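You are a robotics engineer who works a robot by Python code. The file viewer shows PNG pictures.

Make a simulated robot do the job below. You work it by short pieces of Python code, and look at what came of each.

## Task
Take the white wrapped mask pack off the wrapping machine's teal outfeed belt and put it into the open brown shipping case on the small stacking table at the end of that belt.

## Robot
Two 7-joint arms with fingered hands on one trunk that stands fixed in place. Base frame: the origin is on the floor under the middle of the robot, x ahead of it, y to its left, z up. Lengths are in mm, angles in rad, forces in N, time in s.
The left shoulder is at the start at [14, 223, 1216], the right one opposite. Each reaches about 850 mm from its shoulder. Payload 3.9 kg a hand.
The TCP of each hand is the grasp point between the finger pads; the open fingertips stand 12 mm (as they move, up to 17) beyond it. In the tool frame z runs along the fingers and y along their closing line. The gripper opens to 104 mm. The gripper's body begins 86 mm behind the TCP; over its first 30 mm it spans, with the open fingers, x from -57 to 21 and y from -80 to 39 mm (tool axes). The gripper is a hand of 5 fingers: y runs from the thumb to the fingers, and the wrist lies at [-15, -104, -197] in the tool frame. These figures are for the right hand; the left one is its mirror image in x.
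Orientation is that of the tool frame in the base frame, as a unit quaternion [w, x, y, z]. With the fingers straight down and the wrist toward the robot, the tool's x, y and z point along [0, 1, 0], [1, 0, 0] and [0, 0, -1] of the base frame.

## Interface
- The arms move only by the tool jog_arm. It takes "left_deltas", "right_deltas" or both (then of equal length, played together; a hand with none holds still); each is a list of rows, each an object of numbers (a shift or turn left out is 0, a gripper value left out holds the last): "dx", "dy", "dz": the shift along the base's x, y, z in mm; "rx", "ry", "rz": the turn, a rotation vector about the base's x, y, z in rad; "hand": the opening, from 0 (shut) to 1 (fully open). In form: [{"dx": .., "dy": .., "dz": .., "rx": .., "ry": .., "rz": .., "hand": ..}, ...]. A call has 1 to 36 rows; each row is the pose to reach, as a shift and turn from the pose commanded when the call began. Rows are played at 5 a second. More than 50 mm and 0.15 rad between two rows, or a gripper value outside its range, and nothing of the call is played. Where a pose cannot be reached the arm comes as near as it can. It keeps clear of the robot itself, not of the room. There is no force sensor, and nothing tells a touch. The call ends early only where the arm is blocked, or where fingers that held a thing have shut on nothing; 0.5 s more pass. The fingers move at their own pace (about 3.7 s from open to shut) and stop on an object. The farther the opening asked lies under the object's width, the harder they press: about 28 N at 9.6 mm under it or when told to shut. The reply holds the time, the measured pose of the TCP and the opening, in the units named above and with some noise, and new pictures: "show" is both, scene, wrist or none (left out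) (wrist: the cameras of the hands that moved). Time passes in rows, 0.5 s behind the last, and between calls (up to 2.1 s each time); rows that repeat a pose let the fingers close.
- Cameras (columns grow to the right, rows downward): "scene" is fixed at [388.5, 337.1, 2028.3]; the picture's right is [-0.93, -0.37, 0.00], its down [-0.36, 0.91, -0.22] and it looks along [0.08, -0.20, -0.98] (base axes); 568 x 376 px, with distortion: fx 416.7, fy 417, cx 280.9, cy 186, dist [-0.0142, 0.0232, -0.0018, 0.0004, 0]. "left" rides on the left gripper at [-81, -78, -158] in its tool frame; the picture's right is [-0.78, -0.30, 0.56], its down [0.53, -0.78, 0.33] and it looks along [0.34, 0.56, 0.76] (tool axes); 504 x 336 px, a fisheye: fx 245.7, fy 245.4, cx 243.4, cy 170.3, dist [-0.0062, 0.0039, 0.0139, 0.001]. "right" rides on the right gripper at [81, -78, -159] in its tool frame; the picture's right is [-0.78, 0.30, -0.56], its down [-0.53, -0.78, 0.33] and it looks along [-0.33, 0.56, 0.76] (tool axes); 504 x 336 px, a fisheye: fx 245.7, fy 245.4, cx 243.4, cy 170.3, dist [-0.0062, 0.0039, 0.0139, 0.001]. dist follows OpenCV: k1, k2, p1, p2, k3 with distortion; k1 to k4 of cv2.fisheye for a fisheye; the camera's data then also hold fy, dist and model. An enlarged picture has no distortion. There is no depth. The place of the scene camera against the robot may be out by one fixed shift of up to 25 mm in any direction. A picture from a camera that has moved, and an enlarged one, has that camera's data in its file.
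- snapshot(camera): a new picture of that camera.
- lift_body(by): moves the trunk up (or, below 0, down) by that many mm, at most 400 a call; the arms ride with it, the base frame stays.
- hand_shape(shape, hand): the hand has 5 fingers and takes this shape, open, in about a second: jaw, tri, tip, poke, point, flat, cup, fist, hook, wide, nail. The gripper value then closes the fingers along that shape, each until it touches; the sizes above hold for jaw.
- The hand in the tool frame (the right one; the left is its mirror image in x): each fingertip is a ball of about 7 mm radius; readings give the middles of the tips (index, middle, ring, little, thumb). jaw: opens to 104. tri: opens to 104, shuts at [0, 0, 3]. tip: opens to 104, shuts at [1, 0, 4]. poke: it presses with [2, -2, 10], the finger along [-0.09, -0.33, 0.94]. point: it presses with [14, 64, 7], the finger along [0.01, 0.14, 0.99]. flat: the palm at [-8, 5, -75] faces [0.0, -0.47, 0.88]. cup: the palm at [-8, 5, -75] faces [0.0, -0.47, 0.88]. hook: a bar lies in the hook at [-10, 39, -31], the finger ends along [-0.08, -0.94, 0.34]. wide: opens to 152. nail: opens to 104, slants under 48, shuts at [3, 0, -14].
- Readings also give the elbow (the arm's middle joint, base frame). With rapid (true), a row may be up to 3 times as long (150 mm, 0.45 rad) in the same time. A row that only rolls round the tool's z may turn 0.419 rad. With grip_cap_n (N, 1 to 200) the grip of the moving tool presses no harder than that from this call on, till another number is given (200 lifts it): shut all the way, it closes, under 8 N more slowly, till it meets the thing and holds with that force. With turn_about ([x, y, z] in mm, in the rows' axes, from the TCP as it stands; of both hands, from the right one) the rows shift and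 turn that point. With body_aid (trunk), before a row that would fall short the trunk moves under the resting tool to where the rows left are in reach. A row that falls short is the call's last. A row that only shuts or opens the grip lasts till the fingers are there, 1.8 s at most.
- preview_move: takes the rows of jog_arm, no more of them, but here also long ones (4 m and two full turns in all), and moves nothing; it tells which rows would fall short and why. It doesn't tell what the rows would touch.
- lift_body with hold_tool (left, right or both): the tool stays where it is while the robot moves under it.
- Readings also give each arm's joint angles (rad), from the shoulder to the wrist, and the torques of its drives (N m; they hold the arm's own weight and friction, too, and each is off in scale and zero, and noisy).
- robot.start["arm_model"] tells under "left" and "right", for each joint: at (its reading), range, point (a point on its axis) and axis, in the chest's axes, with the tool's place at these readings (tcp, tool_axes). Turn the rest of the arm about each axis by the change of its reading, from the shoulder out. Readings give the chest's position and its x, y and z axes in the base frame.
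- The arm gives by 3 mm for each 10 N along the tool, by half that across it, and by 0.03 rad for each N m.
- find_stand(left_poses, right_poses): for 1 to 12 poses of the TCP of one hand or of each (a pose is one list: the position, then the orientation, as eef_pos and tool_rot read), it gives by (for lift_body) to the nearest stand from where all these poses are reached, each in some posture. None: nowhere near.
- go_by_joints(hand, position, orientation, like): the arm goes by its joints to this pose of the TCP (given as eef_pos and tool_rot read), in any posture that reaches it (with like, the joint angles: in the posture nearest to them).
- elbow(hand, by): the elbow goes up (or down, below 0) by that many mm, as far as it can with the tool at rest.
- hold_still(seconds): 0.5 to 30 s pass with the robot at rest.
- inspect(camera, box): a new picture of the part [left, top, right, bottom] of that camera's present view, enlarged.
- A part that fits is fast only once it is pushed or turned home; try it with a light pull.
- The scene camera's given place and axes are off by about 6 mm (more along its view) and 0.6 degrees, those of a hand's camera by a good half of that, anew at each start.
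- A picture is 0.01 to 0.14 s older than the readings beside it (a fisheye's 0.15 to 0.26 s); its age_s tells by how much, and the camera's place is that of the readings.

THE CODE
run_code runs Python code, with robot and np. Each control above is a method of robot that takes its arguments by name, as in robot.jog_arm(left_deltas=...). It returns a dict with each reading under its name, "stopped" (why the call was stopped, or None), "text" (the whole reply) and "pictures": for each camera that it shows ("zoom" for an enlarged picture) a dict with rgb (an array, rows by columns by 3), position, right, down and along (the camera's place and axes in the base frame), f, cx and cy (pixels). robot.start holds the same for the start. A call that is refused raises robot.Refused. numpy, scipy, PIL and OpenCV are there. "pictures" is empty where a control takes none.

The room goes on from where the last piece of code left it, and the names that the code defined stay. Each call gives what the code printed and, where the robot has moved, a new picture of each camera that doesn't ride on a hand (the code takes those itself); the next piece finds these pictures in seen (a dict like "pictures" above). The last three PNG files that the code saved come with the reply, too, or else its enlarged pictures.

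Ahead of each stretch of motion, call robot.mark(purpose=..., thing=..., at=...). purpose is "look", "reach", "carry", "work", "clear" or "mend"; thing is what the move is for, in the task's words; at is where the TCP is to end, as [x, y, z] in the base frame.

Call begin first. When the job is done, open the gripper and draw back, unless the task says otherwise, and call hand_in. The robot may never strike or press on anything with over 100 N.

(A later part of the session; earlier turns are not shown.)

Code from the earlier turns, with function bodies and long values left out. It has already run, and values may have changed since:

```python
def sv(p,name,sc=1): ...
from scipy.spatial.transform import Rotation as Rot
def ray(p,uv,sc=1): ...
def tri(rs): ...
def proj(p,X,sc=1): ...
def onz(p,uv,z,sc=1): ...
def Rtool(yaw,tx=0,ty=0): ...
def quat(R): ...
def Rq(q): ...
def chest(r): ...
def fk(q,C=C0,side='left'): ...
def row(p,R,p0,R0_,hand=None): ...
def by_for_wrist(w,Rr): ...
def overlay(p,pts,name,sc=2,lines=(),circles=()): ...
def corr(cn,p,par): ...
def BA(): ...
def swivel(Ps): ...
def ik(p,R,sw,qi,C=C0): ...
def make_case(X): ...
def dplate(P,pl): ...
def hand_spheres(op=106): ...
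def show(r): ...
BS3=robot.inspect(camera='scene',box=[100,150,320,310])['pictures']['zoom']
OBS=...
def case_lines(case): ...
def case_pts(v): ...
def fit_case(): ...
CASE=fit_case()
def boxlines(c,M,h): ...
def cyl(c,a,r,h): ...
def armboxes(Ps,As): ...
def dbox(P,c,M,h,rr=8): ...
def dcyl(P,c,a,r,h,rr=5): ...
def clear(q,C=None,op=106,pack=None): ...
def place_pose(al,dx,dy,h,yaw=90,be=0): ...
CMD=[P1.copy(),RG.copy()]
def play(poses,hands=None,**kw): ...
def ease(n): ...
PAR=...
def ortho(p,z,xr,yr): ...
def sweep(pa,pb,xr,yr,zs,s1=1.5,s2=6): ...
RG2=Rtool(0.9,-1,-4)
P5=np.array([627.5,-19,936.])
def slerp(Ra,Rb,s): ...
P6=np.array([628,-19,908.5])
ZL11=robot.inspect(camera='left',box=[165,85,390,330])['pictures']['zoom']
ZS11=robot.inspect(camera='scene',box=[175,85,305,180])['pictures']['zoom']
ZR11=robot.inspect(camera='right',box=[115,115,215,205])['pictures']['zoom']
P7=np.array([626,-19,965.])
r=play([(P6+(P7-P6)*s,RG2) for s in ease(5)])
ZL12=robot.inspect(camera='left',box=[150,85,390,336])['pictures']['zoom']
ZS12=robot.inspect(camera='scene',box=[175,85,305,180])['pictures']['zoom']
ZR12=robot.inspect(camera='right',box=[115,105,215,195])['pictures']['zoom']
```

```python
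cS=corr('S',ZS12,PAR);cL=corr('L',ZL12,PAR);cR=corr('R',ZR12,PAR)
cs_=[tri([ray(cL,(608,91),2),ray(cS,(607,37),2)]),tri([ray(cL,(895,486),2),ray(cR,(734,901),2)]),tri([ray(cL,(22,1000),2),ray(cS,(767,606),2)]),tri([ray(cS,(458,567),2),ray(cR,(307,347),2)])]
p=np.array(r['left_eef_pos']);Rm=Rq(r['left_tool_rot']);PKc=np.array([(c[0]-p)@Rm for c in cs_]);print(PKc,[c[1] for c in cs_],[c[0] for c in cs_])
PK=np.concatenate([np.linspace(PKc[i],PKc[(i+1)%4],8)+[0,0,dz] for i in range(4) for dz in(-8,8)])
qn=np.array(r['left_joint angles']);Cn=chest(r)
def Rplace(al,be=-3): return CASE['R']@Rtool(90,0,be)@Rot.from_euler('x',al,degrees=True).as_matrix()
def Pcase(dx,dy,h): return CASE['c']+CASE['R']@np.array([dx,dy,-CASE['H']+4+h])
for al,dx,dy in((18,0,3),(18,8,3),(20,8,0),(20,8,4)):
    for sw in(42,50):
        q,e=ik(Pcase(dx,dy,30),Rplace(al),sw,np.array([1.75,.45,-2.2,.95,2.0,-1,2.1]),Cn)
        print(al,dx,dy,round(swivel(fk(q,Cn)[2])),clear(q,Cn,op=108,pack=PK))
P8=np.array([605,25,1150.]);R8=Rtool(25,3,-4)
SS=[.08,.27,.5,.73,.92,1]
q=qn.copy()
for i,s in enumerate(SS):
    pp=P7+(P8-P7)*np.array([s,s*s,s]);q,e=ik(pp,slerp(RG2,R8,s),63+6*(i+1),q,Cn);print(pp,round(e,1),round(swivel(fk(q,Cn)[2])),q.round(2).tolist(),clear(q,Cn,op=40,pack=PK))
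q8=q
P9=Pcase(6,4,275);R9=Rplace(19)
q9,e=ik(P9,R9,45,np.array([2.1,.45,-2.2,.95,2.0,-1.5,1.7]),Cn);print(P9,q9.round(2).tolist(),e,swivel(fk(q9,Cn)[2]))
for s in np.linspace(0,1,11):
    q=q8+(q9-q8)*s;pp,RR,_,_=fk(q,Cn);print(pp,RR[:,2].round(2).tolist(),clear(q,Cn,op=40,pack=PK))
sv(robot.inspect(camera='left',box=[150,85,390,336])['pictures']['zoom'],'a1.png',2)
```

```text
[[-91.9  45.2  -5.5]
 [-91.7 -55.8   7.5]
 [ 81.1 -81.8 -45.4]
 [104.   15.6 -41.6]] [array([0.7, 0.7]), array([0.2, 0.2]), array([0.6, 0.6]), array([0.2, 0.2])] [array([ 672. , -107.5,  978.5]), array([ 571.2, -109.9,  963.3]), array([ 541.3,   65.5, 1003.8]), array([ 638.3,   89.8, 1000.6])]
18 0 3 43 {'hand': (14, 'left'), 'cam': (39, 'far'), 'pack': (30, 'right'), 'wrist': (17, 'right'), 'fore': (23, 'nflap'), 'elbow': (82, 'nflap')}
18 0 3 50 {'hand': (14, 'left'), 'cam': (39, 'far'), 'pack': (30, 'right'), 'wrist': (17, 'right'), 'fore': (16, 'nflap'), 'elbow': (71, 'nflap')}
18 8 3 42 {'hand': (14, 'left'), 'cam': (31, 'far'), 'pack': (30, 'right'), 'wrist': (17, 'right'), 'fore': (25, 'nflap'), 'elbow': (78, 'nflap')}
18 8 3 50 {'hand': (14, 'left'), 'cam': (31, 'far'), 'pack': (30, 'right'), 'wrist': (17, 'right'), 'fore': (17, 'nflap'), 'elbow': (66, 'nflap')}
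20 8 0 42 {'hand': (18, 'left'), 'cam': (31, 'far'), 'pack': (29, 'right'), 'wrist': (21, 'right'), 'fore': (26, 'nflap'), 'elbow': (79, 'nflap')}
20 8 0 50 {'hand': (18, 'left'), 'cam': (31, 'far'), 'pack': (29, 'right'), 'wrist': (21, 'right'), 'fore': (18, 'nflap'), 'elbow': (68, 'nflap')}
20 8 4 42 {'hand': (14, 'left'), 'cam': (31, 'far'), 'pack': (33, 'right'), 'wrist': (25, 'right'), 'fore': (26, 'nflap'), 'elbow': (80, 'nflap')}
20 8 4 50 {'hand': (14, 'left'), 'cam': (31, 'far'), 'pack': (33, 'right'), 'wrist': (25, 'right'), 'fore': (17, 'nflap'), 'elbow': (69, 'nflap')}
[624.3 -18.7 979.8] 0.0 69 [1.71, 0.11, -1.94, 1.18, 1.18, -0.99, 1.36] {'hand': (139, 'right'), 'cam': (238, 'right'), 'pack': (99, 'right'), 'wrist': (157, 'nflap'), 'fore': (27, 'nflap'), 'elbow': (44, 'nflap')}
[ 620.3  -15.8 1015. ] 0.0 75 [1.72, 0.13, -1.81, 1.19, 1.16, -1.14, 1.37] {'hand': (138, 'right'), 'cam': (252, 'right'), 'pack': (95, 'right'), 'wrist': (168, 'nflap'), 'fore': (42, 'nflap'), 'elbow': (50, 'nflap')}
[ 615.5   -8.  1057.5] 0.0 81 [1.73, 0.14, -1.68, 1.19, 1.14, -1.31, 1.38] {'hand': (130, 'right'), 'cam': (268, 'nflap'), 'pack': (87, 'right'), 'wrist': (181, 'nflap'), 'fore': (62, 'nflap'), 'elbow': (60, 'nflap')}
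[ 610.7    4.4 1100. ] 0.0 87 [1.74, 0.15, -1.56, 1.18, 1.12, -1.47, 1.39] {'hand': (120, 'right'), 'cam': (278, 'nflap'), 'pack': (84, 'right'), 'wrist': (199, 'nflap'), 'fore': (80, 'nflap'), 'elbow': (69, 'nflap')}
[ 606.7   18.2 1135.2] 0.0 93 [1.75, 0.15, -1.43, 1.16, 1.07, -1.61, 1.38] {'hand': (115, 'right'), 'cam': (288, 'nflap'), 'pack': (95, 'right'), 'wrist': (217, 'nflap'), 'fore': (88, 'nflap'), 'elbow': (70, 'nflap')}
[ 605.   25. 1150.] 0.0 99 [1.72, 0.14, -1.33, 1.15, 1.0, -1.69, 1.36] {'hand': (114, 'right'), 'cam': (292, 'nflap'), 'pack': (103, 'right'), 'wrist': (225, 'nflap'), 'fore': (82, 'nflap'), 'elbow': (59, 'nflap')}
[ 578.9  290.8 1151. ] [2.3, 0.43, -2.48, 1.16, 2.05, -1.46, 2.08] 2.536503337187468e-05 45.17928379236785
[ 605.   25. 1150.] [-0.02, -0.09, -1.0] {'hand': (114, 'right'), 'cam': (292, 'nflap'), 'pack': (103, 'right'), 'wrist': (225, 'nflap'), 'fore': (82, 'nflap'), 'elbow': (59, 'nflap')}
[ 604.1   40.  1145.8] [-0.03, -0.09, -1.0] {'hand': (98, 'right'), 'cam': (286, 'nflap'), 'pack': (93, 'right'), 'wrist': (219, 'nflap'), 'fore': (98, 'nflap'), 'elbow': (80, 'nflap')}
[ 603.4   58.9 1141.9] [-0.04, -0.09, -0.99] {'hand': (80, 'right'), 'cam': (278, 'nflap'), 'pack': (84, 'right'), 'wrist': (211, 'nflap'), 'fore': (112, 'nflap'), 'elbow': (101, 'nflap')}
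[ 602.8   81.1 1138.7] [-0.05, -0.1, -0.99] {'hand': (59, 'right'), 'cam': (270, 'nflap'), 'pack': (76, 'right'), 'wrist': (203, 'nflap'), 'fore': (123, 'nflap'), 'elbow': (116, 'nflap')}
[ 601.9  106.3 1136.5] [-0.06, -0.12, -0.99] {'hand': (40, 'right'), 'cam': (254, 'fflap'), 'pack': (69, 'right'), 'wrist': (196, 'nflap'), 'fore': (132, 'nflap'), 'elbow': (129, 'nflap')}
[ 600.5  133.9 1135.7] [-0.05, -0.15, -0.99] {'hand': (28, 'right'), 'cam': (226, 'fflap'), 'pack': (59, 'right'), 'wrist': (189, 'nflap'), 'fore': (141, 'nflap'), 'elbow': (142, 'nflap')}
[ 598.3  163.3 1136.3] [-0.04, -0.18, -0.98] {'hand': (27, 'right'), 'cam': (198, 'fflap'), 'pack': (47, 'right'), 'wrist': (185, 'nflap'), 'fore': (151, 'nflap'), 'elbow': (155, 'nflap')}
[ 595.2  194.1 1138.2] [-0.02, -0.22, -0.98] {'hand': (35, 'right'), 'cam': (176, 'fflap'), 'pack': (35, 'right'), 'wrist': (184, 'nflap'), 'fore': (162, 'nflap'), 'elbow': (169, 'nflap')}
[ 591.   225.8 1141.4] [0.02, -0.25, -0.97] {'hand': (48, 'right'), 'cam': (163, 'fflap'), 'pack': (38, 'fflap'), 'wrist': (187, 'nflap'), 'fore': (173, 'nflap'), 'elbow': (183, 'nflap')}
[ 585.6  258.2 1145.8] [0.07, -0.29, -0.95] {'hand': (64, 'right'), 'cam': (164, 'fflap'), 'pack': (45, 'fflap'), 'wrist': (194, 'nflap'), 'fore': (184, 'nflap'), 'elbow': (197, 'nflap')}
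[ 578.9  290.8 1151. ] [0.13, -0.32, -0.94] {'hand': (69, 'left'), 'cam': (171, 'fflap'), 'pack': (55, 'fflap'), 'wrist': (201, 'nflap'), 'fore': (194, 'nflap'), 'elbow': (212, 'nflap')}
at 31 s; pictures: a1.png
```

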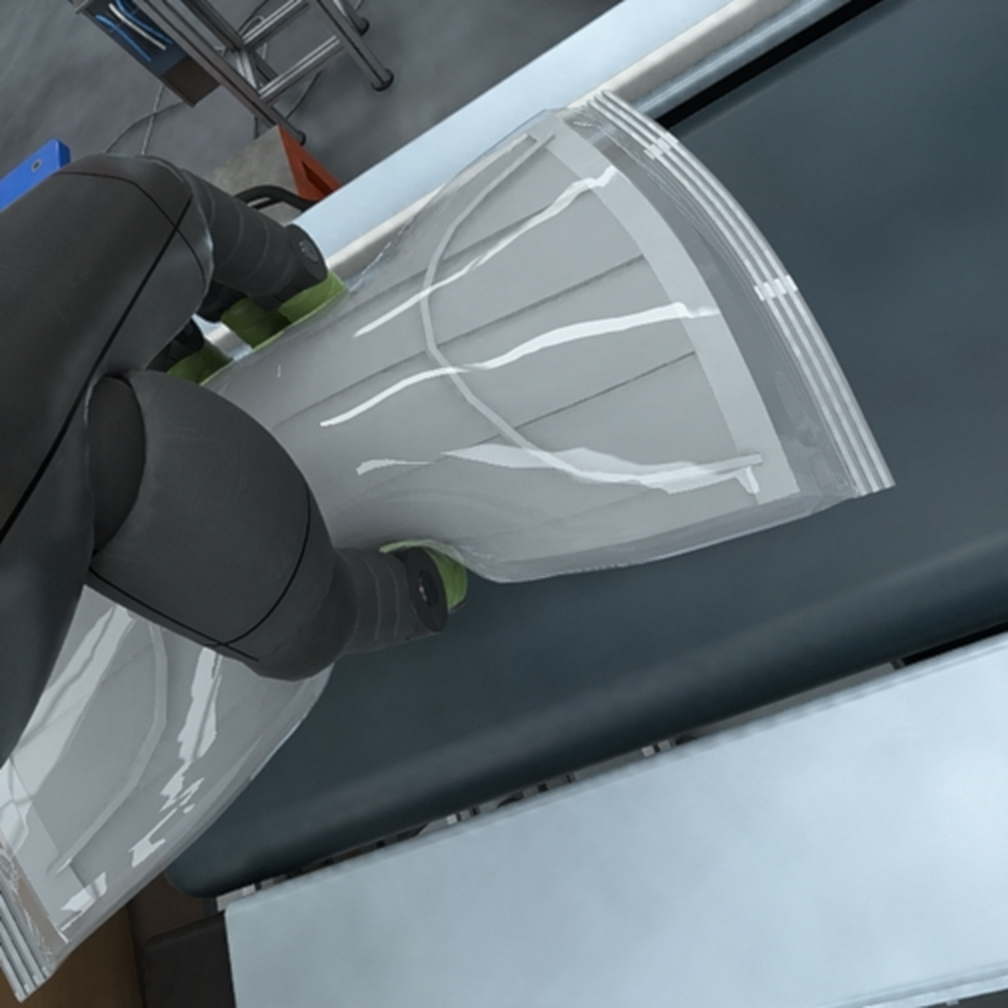

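```python
robot.mark(purpose='carry',thing='white wrapped mask pack',at=Pcase(8,3,30).round().tolist())
P8=np.array([605,25,1168.])
r=play([(P7+(P8-P7)*np.array([s,s*s,s]),slerp(RG2,R8,s)) for s in (.08,.26,.49,.71,.9,1)])
assert r['stopped'] is None and 25<r['left_opening']<50
q8=np.array(r['left_joint angles']);Cn=chest(r)
cl=[min(clear(q8+(q9-q8)*s,Cn,op=40,pack=PK).values()) for s in np.linspace(0,1,15)];print(cl)
assert min(cl)[0]>25
r=robot.go_by_joints(hand='left',position=P9.tolist(),orientation=quat(R9),like=q9.tolist());CMD[:]=[P9.copy(),R9.copy()];show(r)
L4=robot.snapshot(camera='left')['pictures']['left'];overlay(corr('L',L4,PAR),list(CASE['P'].values()),'l4.png')
BS5=robot.inspect(camera='scene',box=[100,150,320,310])['pictures']['zoom']; sv(BS5,'bs5.png',2)
R4=robot.snapshot(camera='right')['pictures']['right'];sv(R4,'r4.png',2)
```

```text
stopped None t 32.9
  left_eef_pos [604.2, 25.6, 1168.9]
  left_tool_rot [0.016, 0.538, 0.842, -0.041]
  left_opening 34.7
  left_fingertips [[-5.7, 20.1, 4.2], [10.7, 20.9, 4.0], [28.4, 15.0, 0.1], [43.3, 17.4, -13.6], [-0.7, -33.4, 2.8]]
  left_joint angles [2.066, 0.119, -1.89, 1.115, 1.534, -1.389, 1.431]
  left_joint torques [26.14, 1.43, 4.16, -2.77, -0.52, 0.24, 0.07]
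  left_elbow [308.4, 244.1, 1362.5]
  chest position [-23.0, 0.4, 1217.1]
  trunk travel left (down, up) [-330.0, 61.0]
  right_eef_pos [365.1, -63.0, 1444.4]
  swivel 63.44440556281022 fk [ 604.9   25.5 1171.7] {'hand': (125, 'right'), 'cam': (303, 'nflap'), 'wrist': (238, 'nflap'), 'fore': (166, 'nflap'), 'elbow': (164, 'nflap')}
[(121, 'right'), (107, 'right'), (91, 'right'), (77, 'right'), (64, 'right'), (55, 'right'), (50, 'right'), (50, 'right'), (43, 'fflap'), (37, 'fflap'), (38, 'fflap'), (41, 'fflap'), (44, 'fflap'), (50, 'fflap'), (56, 'fflap')]
stopped None t 34.8
  left_eef_pos [579.2, 292.6, 1151.4]
  left_tool_rot [0.06, -0.031, 0.984, -0.166]
  left_opening 34.7
  left_fingertips [[-5.7, 20.1, 4.2], [10.7, 20.9, 4.0], [28.4, 15.0, 0.1], [43.3, 17.4, -13.6], [-0.7, -33.4, 2.8]]
  left_joint angles [2.267, 0.461, -2.396, 1.155, 1.988, -1.501, 2.087]
  left_joint torques [23.98, -3.55, 3.15, -4.55, -0.35, -0.15, -0.01]
  left_elbow [256.8, 356.7, 1392.8]
  chest position [-24.6, 0.9, 1215.2]
  trunk travel left (down, up) [-330.0, 61.0]
  right_eef_pos [365.6, -62.9, 1445.1]
  swivel 49.723295663209846 fk [ 577.3  291.9 1151.2] {'hand': (70, 'left'), 'cam': (172, 'fflap'), 'wrist': (200, 'nflap'), 'fore': (188, 'nflap'), 'elbow': (203, 'nflap')}
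at 37 s; pictures: scene, l4.png, bs5.png, r4.png
```

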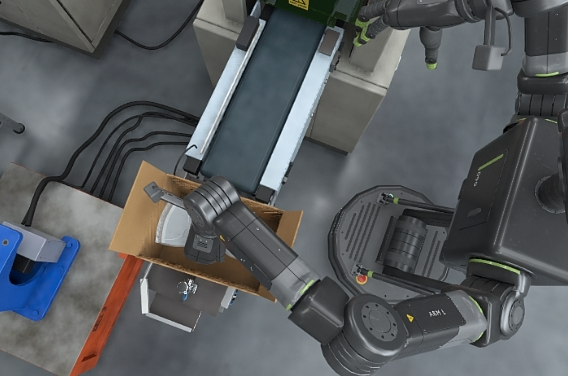

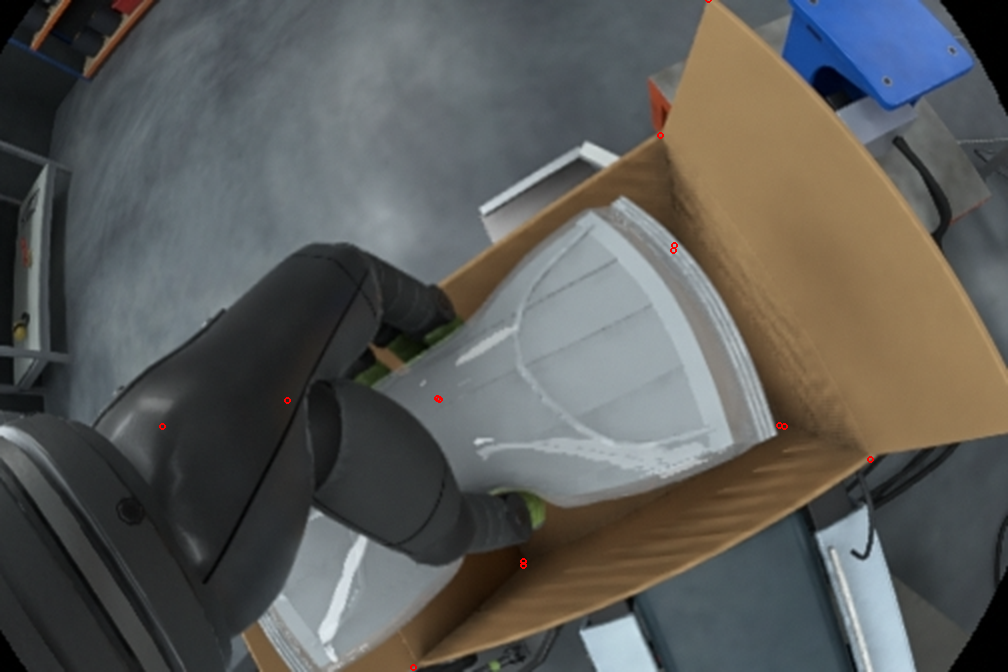

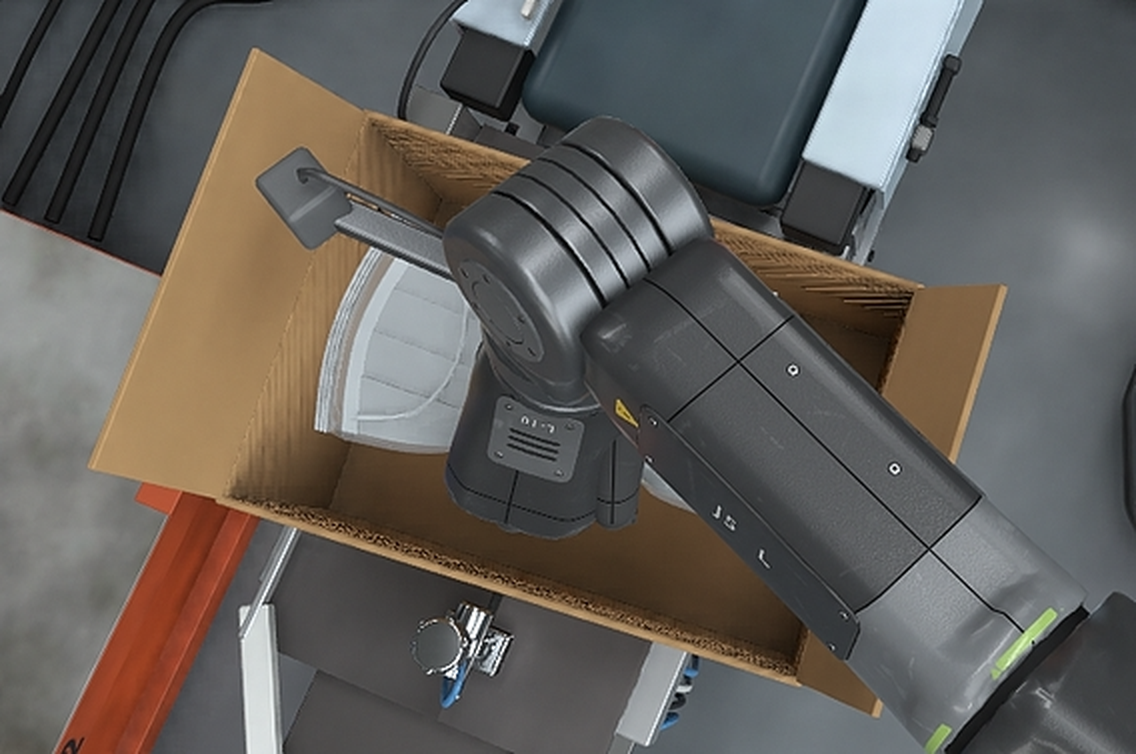

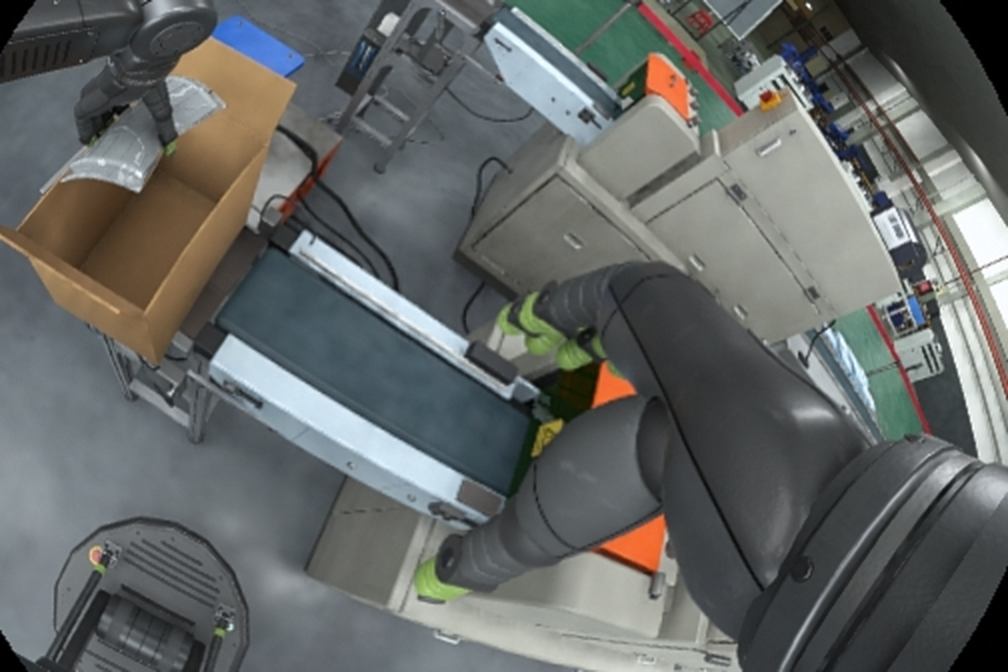

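```python
Cn=chest(r);qn=np.array(r['left_joint angles'])
P10=Pcase(7,2,85)
cl=[]
for sw in(50,65,80):
    q,e=ik(P10,R9,sw,np.array([1.8,.5,-2.2,1.1,1.8,-1.3,2.1]),Cn);c=clear(q,Cn,op=40,pack=PK);print(round(swivel(fk(q,Cn)[2])),c);cl.append(min(c.values())[0])
pv=robot.preview_move(left_deltas=[row(P10,R9,*CMD),row(Pcase(7,2,30),R9,*CMD)]);print(pv['text'])
assert min(cl)>10
robot.mark(purpose='carry',thing='white wrapped mask pack',at=Pcase(7,2,30).round().tolist())
r=play([(P9+(P10-P9)*s,R9) for s in ease(7)])
ZL13=robot.inspect(camera='left',box=[130,20,470,336])['pictures']['zoom']
fl=[[CASE['P']['floor'+k] for k in('NR','FR','FL','NL','NR')]]
overlay(corr('L',ZL13,PAR),[],'l5.png',lines=fl);sv(ZL13,'l5b.png',2)
ZR13=robot.inspect(camera='right',box=[10,10,160,185])['pictures']['zoom'];sv(ZR13,'r5.png',2)
```

```text
50 {'hand': (24, 'left'), 'cam': (52, 'fflap'), 'pack': (30, 'right'), 'wrist': (59, 'right'), 'fore': (54, 'nflap'), 'elbow': (101, 'nflap')}
65 {'hand': (24, 'left'), 'cam': (52, 'fflap'), 'pack': (30, 'right'), 'wrist': (59, 'right'), 'fore': (33, 'nflap'), 'elbow': (76, 'nflap')}
80 {'hand': (24, 'left'), 'cam': (52, 'fflap'), 'pack': (30, 'right'), 'wrist': (59, 'right'), 'fore': (10, 'nflap'), 'elbow': (59, 'nflap')}
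every row is in reach
left fingertips at the last pose, as now bent (base frame): [[600.0, 307.0, 897.0], [583.0, 307.0, 895.0], [566.0, 301.0, 899.0], [549.0, 307.0, 908.0], [597.0, 257.0, 915.0]]
Traceback (most recent call last):
  File "code33", line 7, in <module>
    assert min(cl)>10
           ^^^^^^^^^^
AssertionError
at 37 s; pictures: scene
```

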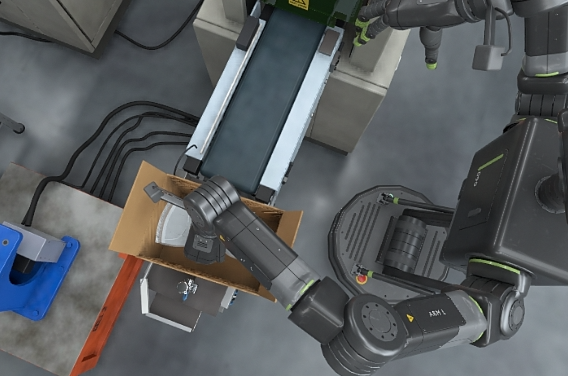

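```python
P10=Pcase(7,2,95)
robot.mark(purpose='carry',thing='white wrapped mask pack',at=Pcase(7,2,30).round().tolist())
r=play([(P9+(P10-P9)*s,R9) for s in ease(7)])
ZL13=robot.inspect(camera='left',box=[130,20,470,336])['pictures']['zoom']
fl=[[CASE['P']['floor'+k] for k in('NR','FR','FL','NL','NR')]]
overlay(corr('L',ZL13,PAR),[],'l5.png',lines=fl);sv(ZL13,'l5b.png',2)
ZR13=robot.inspect(camera='right',box=[10,10,160,185])['pictures']['zoom'];sv(ZR13,'r5.png',2)
```

```text
stopped None t 39.8
  left_eef_pos [589.5, 291.0, 971.8]
  left_tool_rot [0.059, -0.032, 0.984, -0.163]
  left_opening 34.1
  left_fingertips [[-5.7, 20.0, 4.2], [10.7, 20.9, 4.0], [28.4, 15.0, 0.1], [42.7, 16.6, -13.2], [-0.7, -33.4, 2.8]]
  left_joint angles [1.829, 0.567, -2.126, 1.215, 1.602, -1.372, 2.285]
  left_joint torques [25.95, -2.16, 4.42, -2.31, -0.29, -0.26, -0.03]
  left_elbow [294.3, 385.0, 1275.9]
  chest position [-24.5, 0.7, 1216.2]
  trunk travel left (down, up) [-330.0, 61.0]
  right_eef_pos [365.1, -62.4, 1445.3]
  swivel 63.37164272031819 fk [588.7 290.6 970.9] {'hand': (23, 'left'), 'cam': (57, 'fflap'), 'wrist': (67, 'right'), 'fore': (43, 'nflap'), 'elbow': (85, 'nflap')}
at 40 s; pictures: scene, l5.png, l5b.png, r5.png
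```

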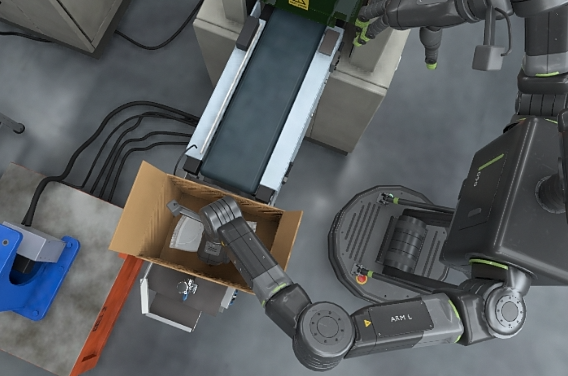

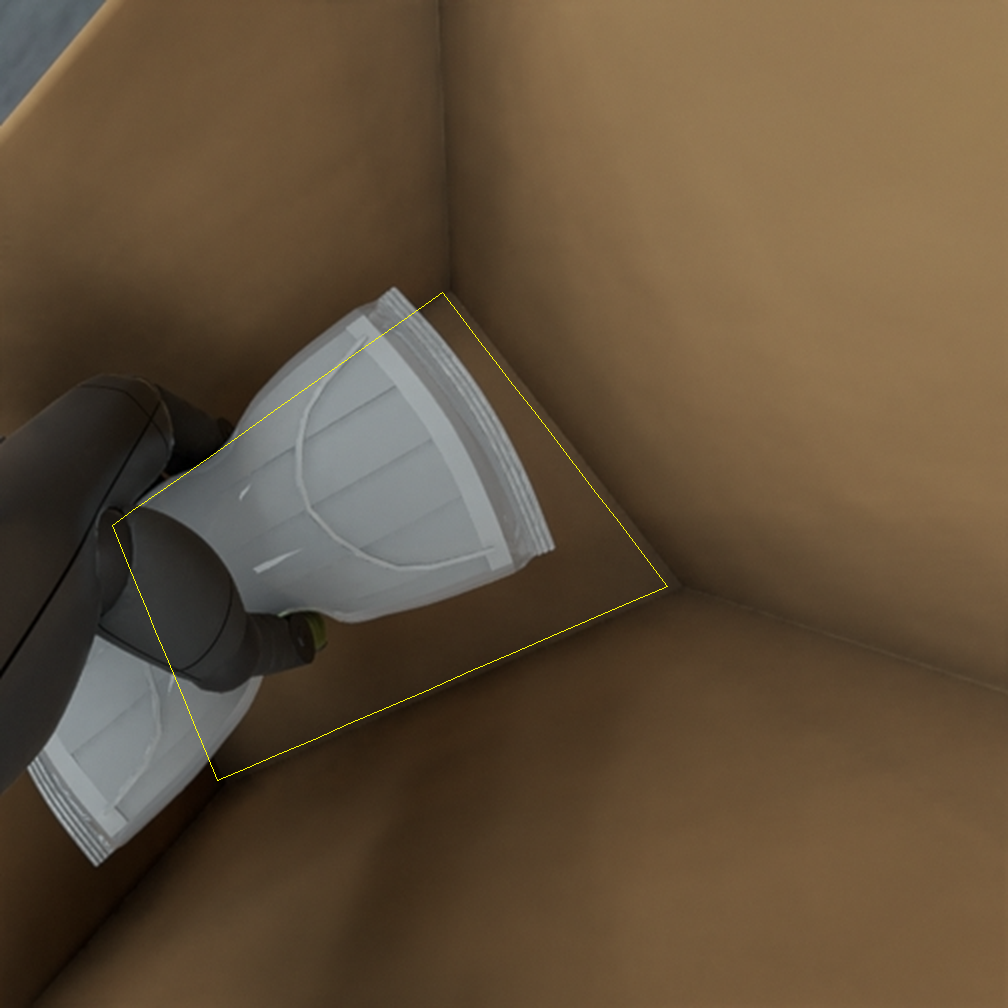

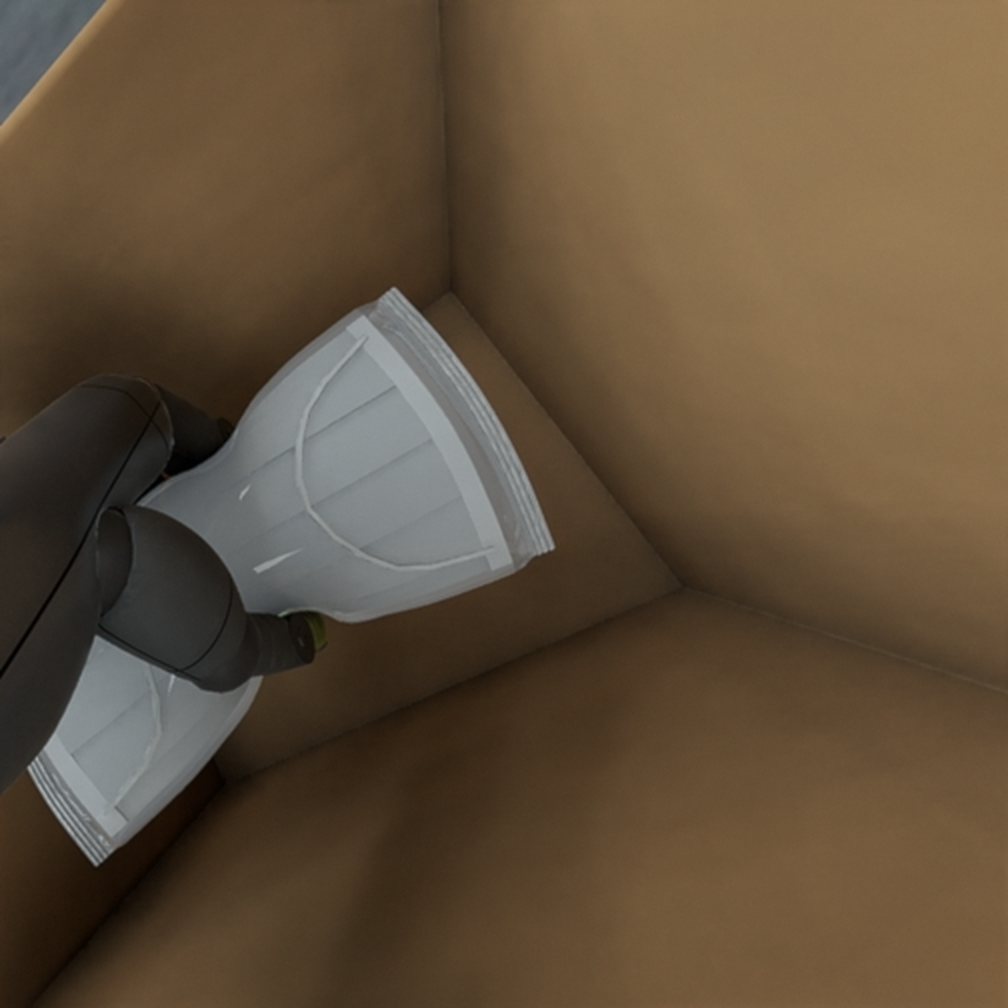

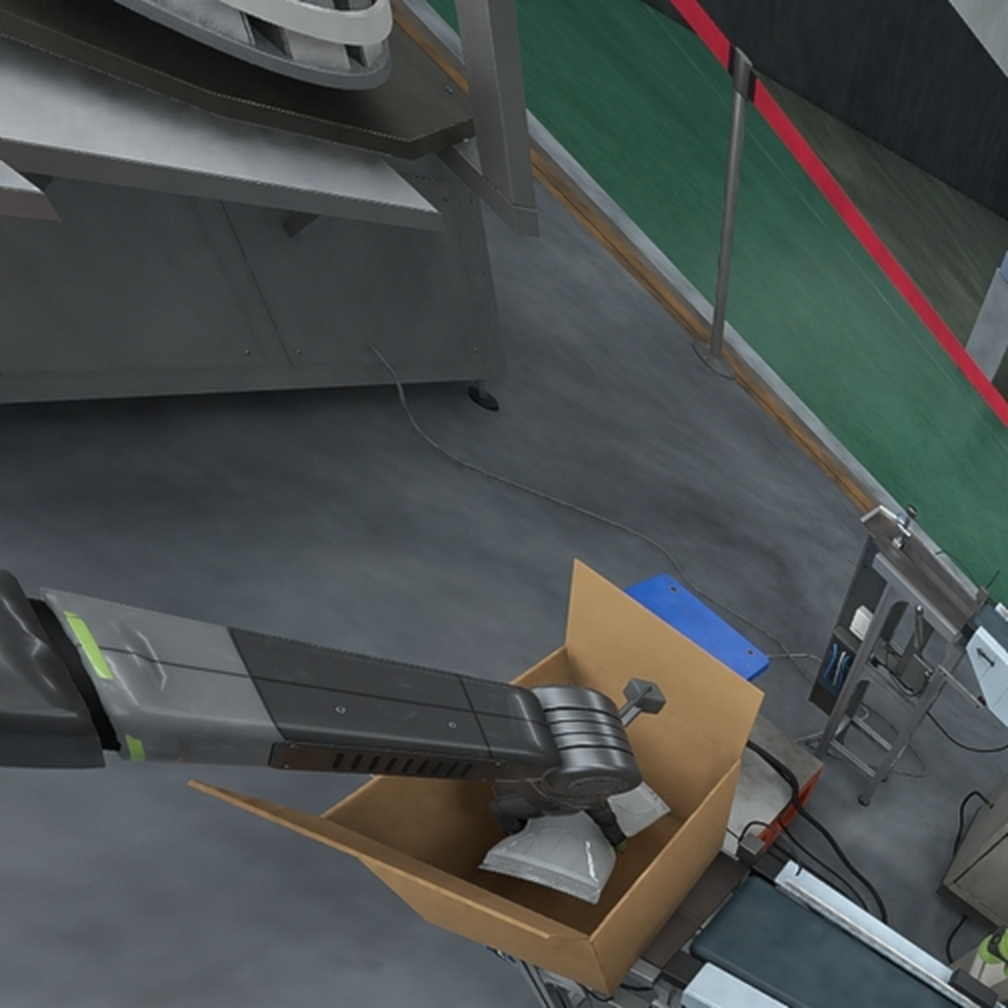

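```python
cL=corr('L',ZL13,PAR);cS=corr('S',BS3,PAR)
F={}
for k,uv,uvs in(('FL',(452,292),(331,507)),('FR',(682,587),(441,198)),('NR',(227,783),(893,337))):
    rs=[ray(cL,uv,2),ray(cL,uv,2),ray(cS,uvs,2)]+[ray(corr(o[0],o[1],PAR),o[3],2) for o in OBS if o[2]=='floor'+k and o[0]!='S']
    F[k]=tri(rs);print(k,F[k],CASE['P']['floor'+k])
robot.mark(purpose='carry',thing='white wrapped mask pack',at=Pcase(7,2,30).round().tolist())
r=robot.elbow(hand='left',by=48);show(r)
```

```text
FL (array([723. , 392.8, 873.9]), array([2.2, 2.2, 2.7, 0.8, 2.8])) [718.3 390.9 883.4]
FR (array([737.2, 202.8, 882.3]), array([2.1, 2.1, 1.2, 3. ])) [733.7 204.5 884.3]
NR (array([457.3, 175.3, 856.8]), array([0.5, 0.5, 1. ])) [459.3 181.8 868.8]
stopped None t 41.0
  left_eef_pos [589.1, 291.3, 969.2]
  left_tool_rot [0.06, -0.032, 0.984, -0.163]
  left_opening 32.3
  left_fingertips [[-6.1, 18.8, 2.5], [10.7, 20.9, 4.0], [28.4, 15.0, 0.1], [42.5, 17.3, -13.0], [-0.8, -29.9, 3.3]]
  left_joint angles [1.984, 0.447, -2.475, 1.218, 1.88, -1.18, 2.253]
  left_joint torques [25.78, -1.6, 3.41, -4.02, -0.39, -0.25, -0.04]
  left_elbow [295.8, 354.4, 1317.8]
  chest position [-24.1, -0.2, 1215.8]
  trunk travel left (down, up) [-330.0, 61.0]
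  right_eef_pos [365.4, -62.3, 1446.0]
  swivel 44.599899050146746 fk [588.7 288.2 971.1] {'hand': (25, 'left'), 'cam': (57, 'fflap'), 'wrist': (67, 'right'), 'fore': (65, 'nflap'), 'elbow': (118, 'nflap')}
at 41 s; pictures: scene
```

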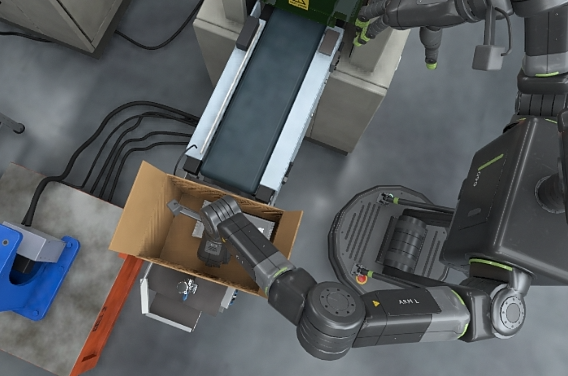

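```python
ZL14=robot.inspect(camera='left',box=[130,20,470,336])['pictures']['zoom'];sv(ZL14,'l6.png',2)
BS6=robot.inspect(camera='scene',box=[100,150,320,310])['pictures']['zoom']; sv(BS6,'bs6.png',2)
ZR14=robot.inspect(camera='right',box=[30,60,140,170])['pictures']['zoom'];sv(ZR14,'r6.png',2)
print(robot.preview_move(left_deltas=[dict(dz=0.1)])['text'])
```

```text
every row is in reach
left fingertips at the last pose, as now bent (base frame): [[595.0, 320.0, 957.0], [578.0, 319.0, 955.0], [561.0, 320.0, 957.0], [545.0, 323.0, 966.0], [592.0, 256.0, 980.0]]
at 41 s; pictures: scene, l6.png, bs6.png, r6.png
```

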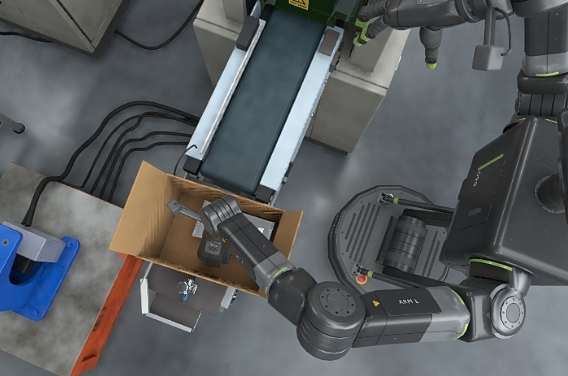

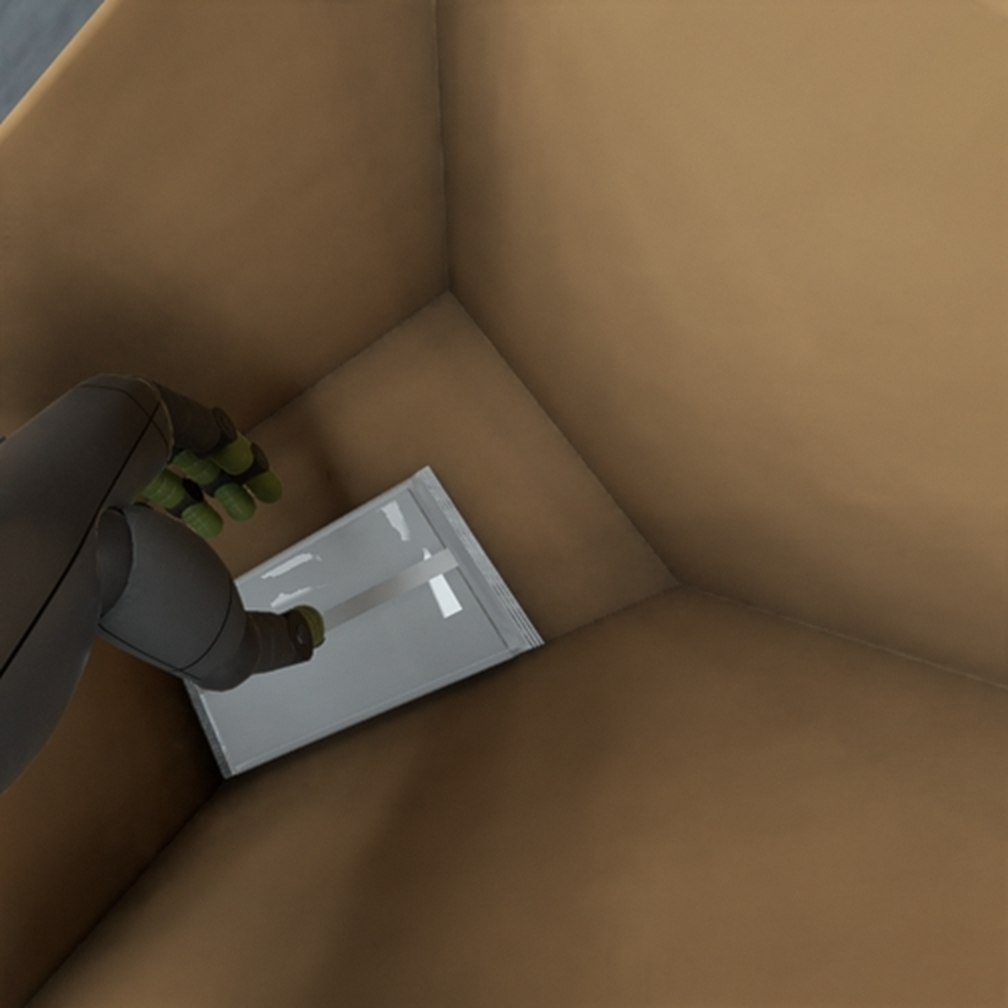

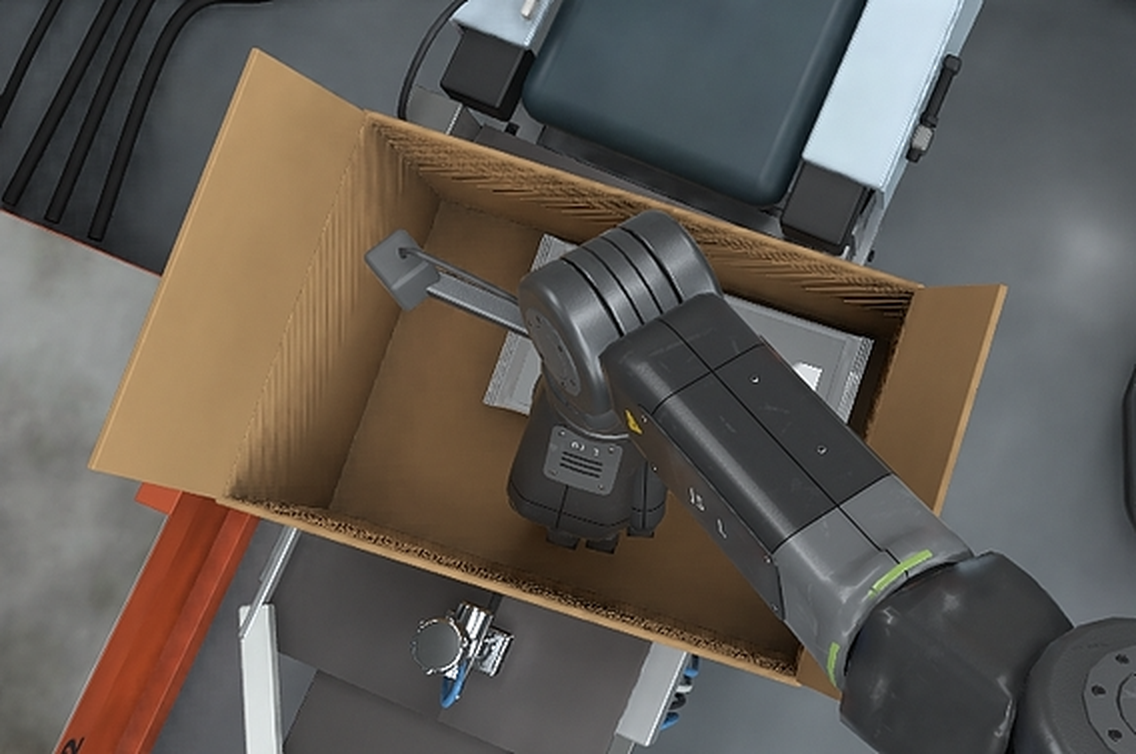

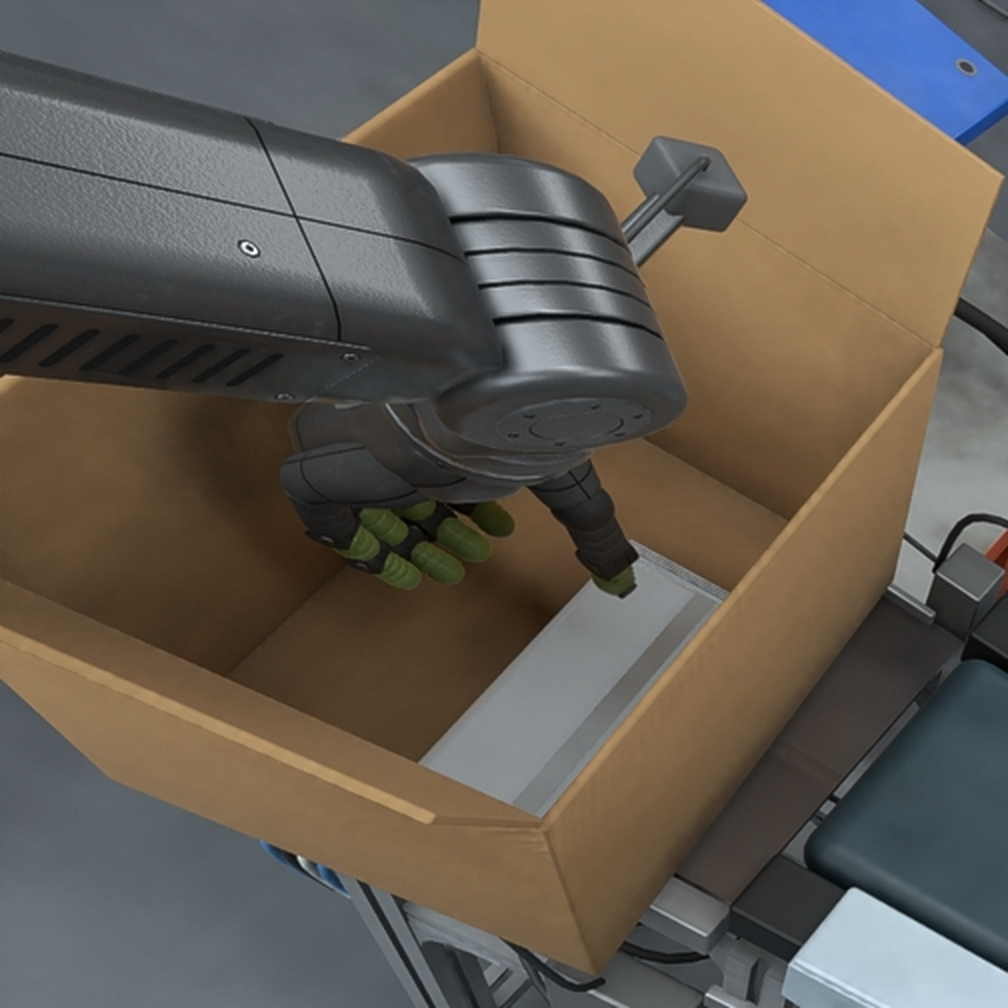

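```python
P11=Pcase(0,0,375)
ss=ease(11);poses=[(P10+(P11-P10)*s,R9) for s in ss]
hands=[0.6 if p_[2]<1125 else 1.0 for p_,_ in poses];hands[0]=0.45
print(robot.preview_move(left_deltas=[row(p_,R_,*CMD) for p_,R_ in poses])['text'])
q=np.array(r['left_joint angles']);Cn=chest(r);cl=[]
for i,((p_,R_),h) in enumerate(zip(poses,hands)):
    q,e=ik(p_,R_,min(45+5*(i+1),85),q,Cn);cl.append(min(clear(q,Cn,op=152*h).values()))
print(cl)
assert min(cl)[0]>=12
robot.mark(purpose='clear',thing='open brown shipping case',at=P11.round().tolist())
r=play(poses,hands=hands)
```

```text
every row is in reach
left fingertips at the last pose, as now bent (base frame): [[573.0, 318.0, 1236.0], [556.0, 316.0, 1234.0], [538.0, 317.0, 1236.0], [522.0, 321.0, 1245.0], [569.0, 253.0, 1259.0]]
[(24, 'left'), (21, 'left'), (21, 'left'), (21, 'left'), (23, 'left'), (10, 'left'), (39, 'left'), (71, 'left'), (97, 'left'), (115, 'left'), (121, 'left')]
Traceback (most recent call last):
  File "code37", line 9, in <module>
    assert min(cl)[0]>=12
           ^^^^^^^^^^^^^^
AssertionError
at 41 s; pictures: scene
```

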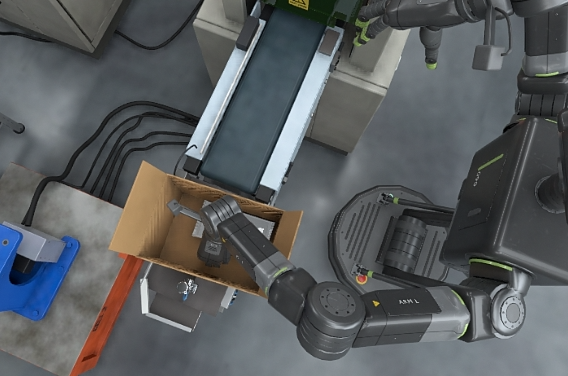

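```python
ZL15=robot.inspect(camera='left',box=[190,130,420,330])['pictures']['zoom'];sv(ZL15,'l7.png',2)
BS7=robot.inspect(camera='scene',box=[100,150,320,310])['pictures']['zoom']; sv(BS7,'bs7.png',2)
R7=robot.snapshot(camera='right')['pictures']['right'];sv(R7,'r7.png',2)
print(robot.preview_move(left_deltas=[dict(dz=0.1)])['text'])
cL=corr('L',ZL14,PAR);cS=corr('S',BS6,PAR)
for a,b in(((428,466),(484,402)),((544,644),(543,235)),((225,778),(874,339))): print(tri([ray(cL,a,2),ray(cS,b,2)]))
```

```text
every row is in reach
left fingertips at the last pose, as now bent (base frame): [[595.0, 320.0, 957.0], [578.0, 319.0, 955.0], [561.0, 320.0, 957.0], [545.0, 323.0, 966.0], [592.0, 256.0, 980.0]]
(array([664.7, 305. , 874. ]), array([1.6, 1.6]))
(array([672.8, 199.6, 878.2]), array([1.4, 1.4]))
(array([466.4, 183.4, 869.3]), array([0.2, 0.2]))
at 41 s; pictures: scene, l7.png, bs7.png, r7.png
```

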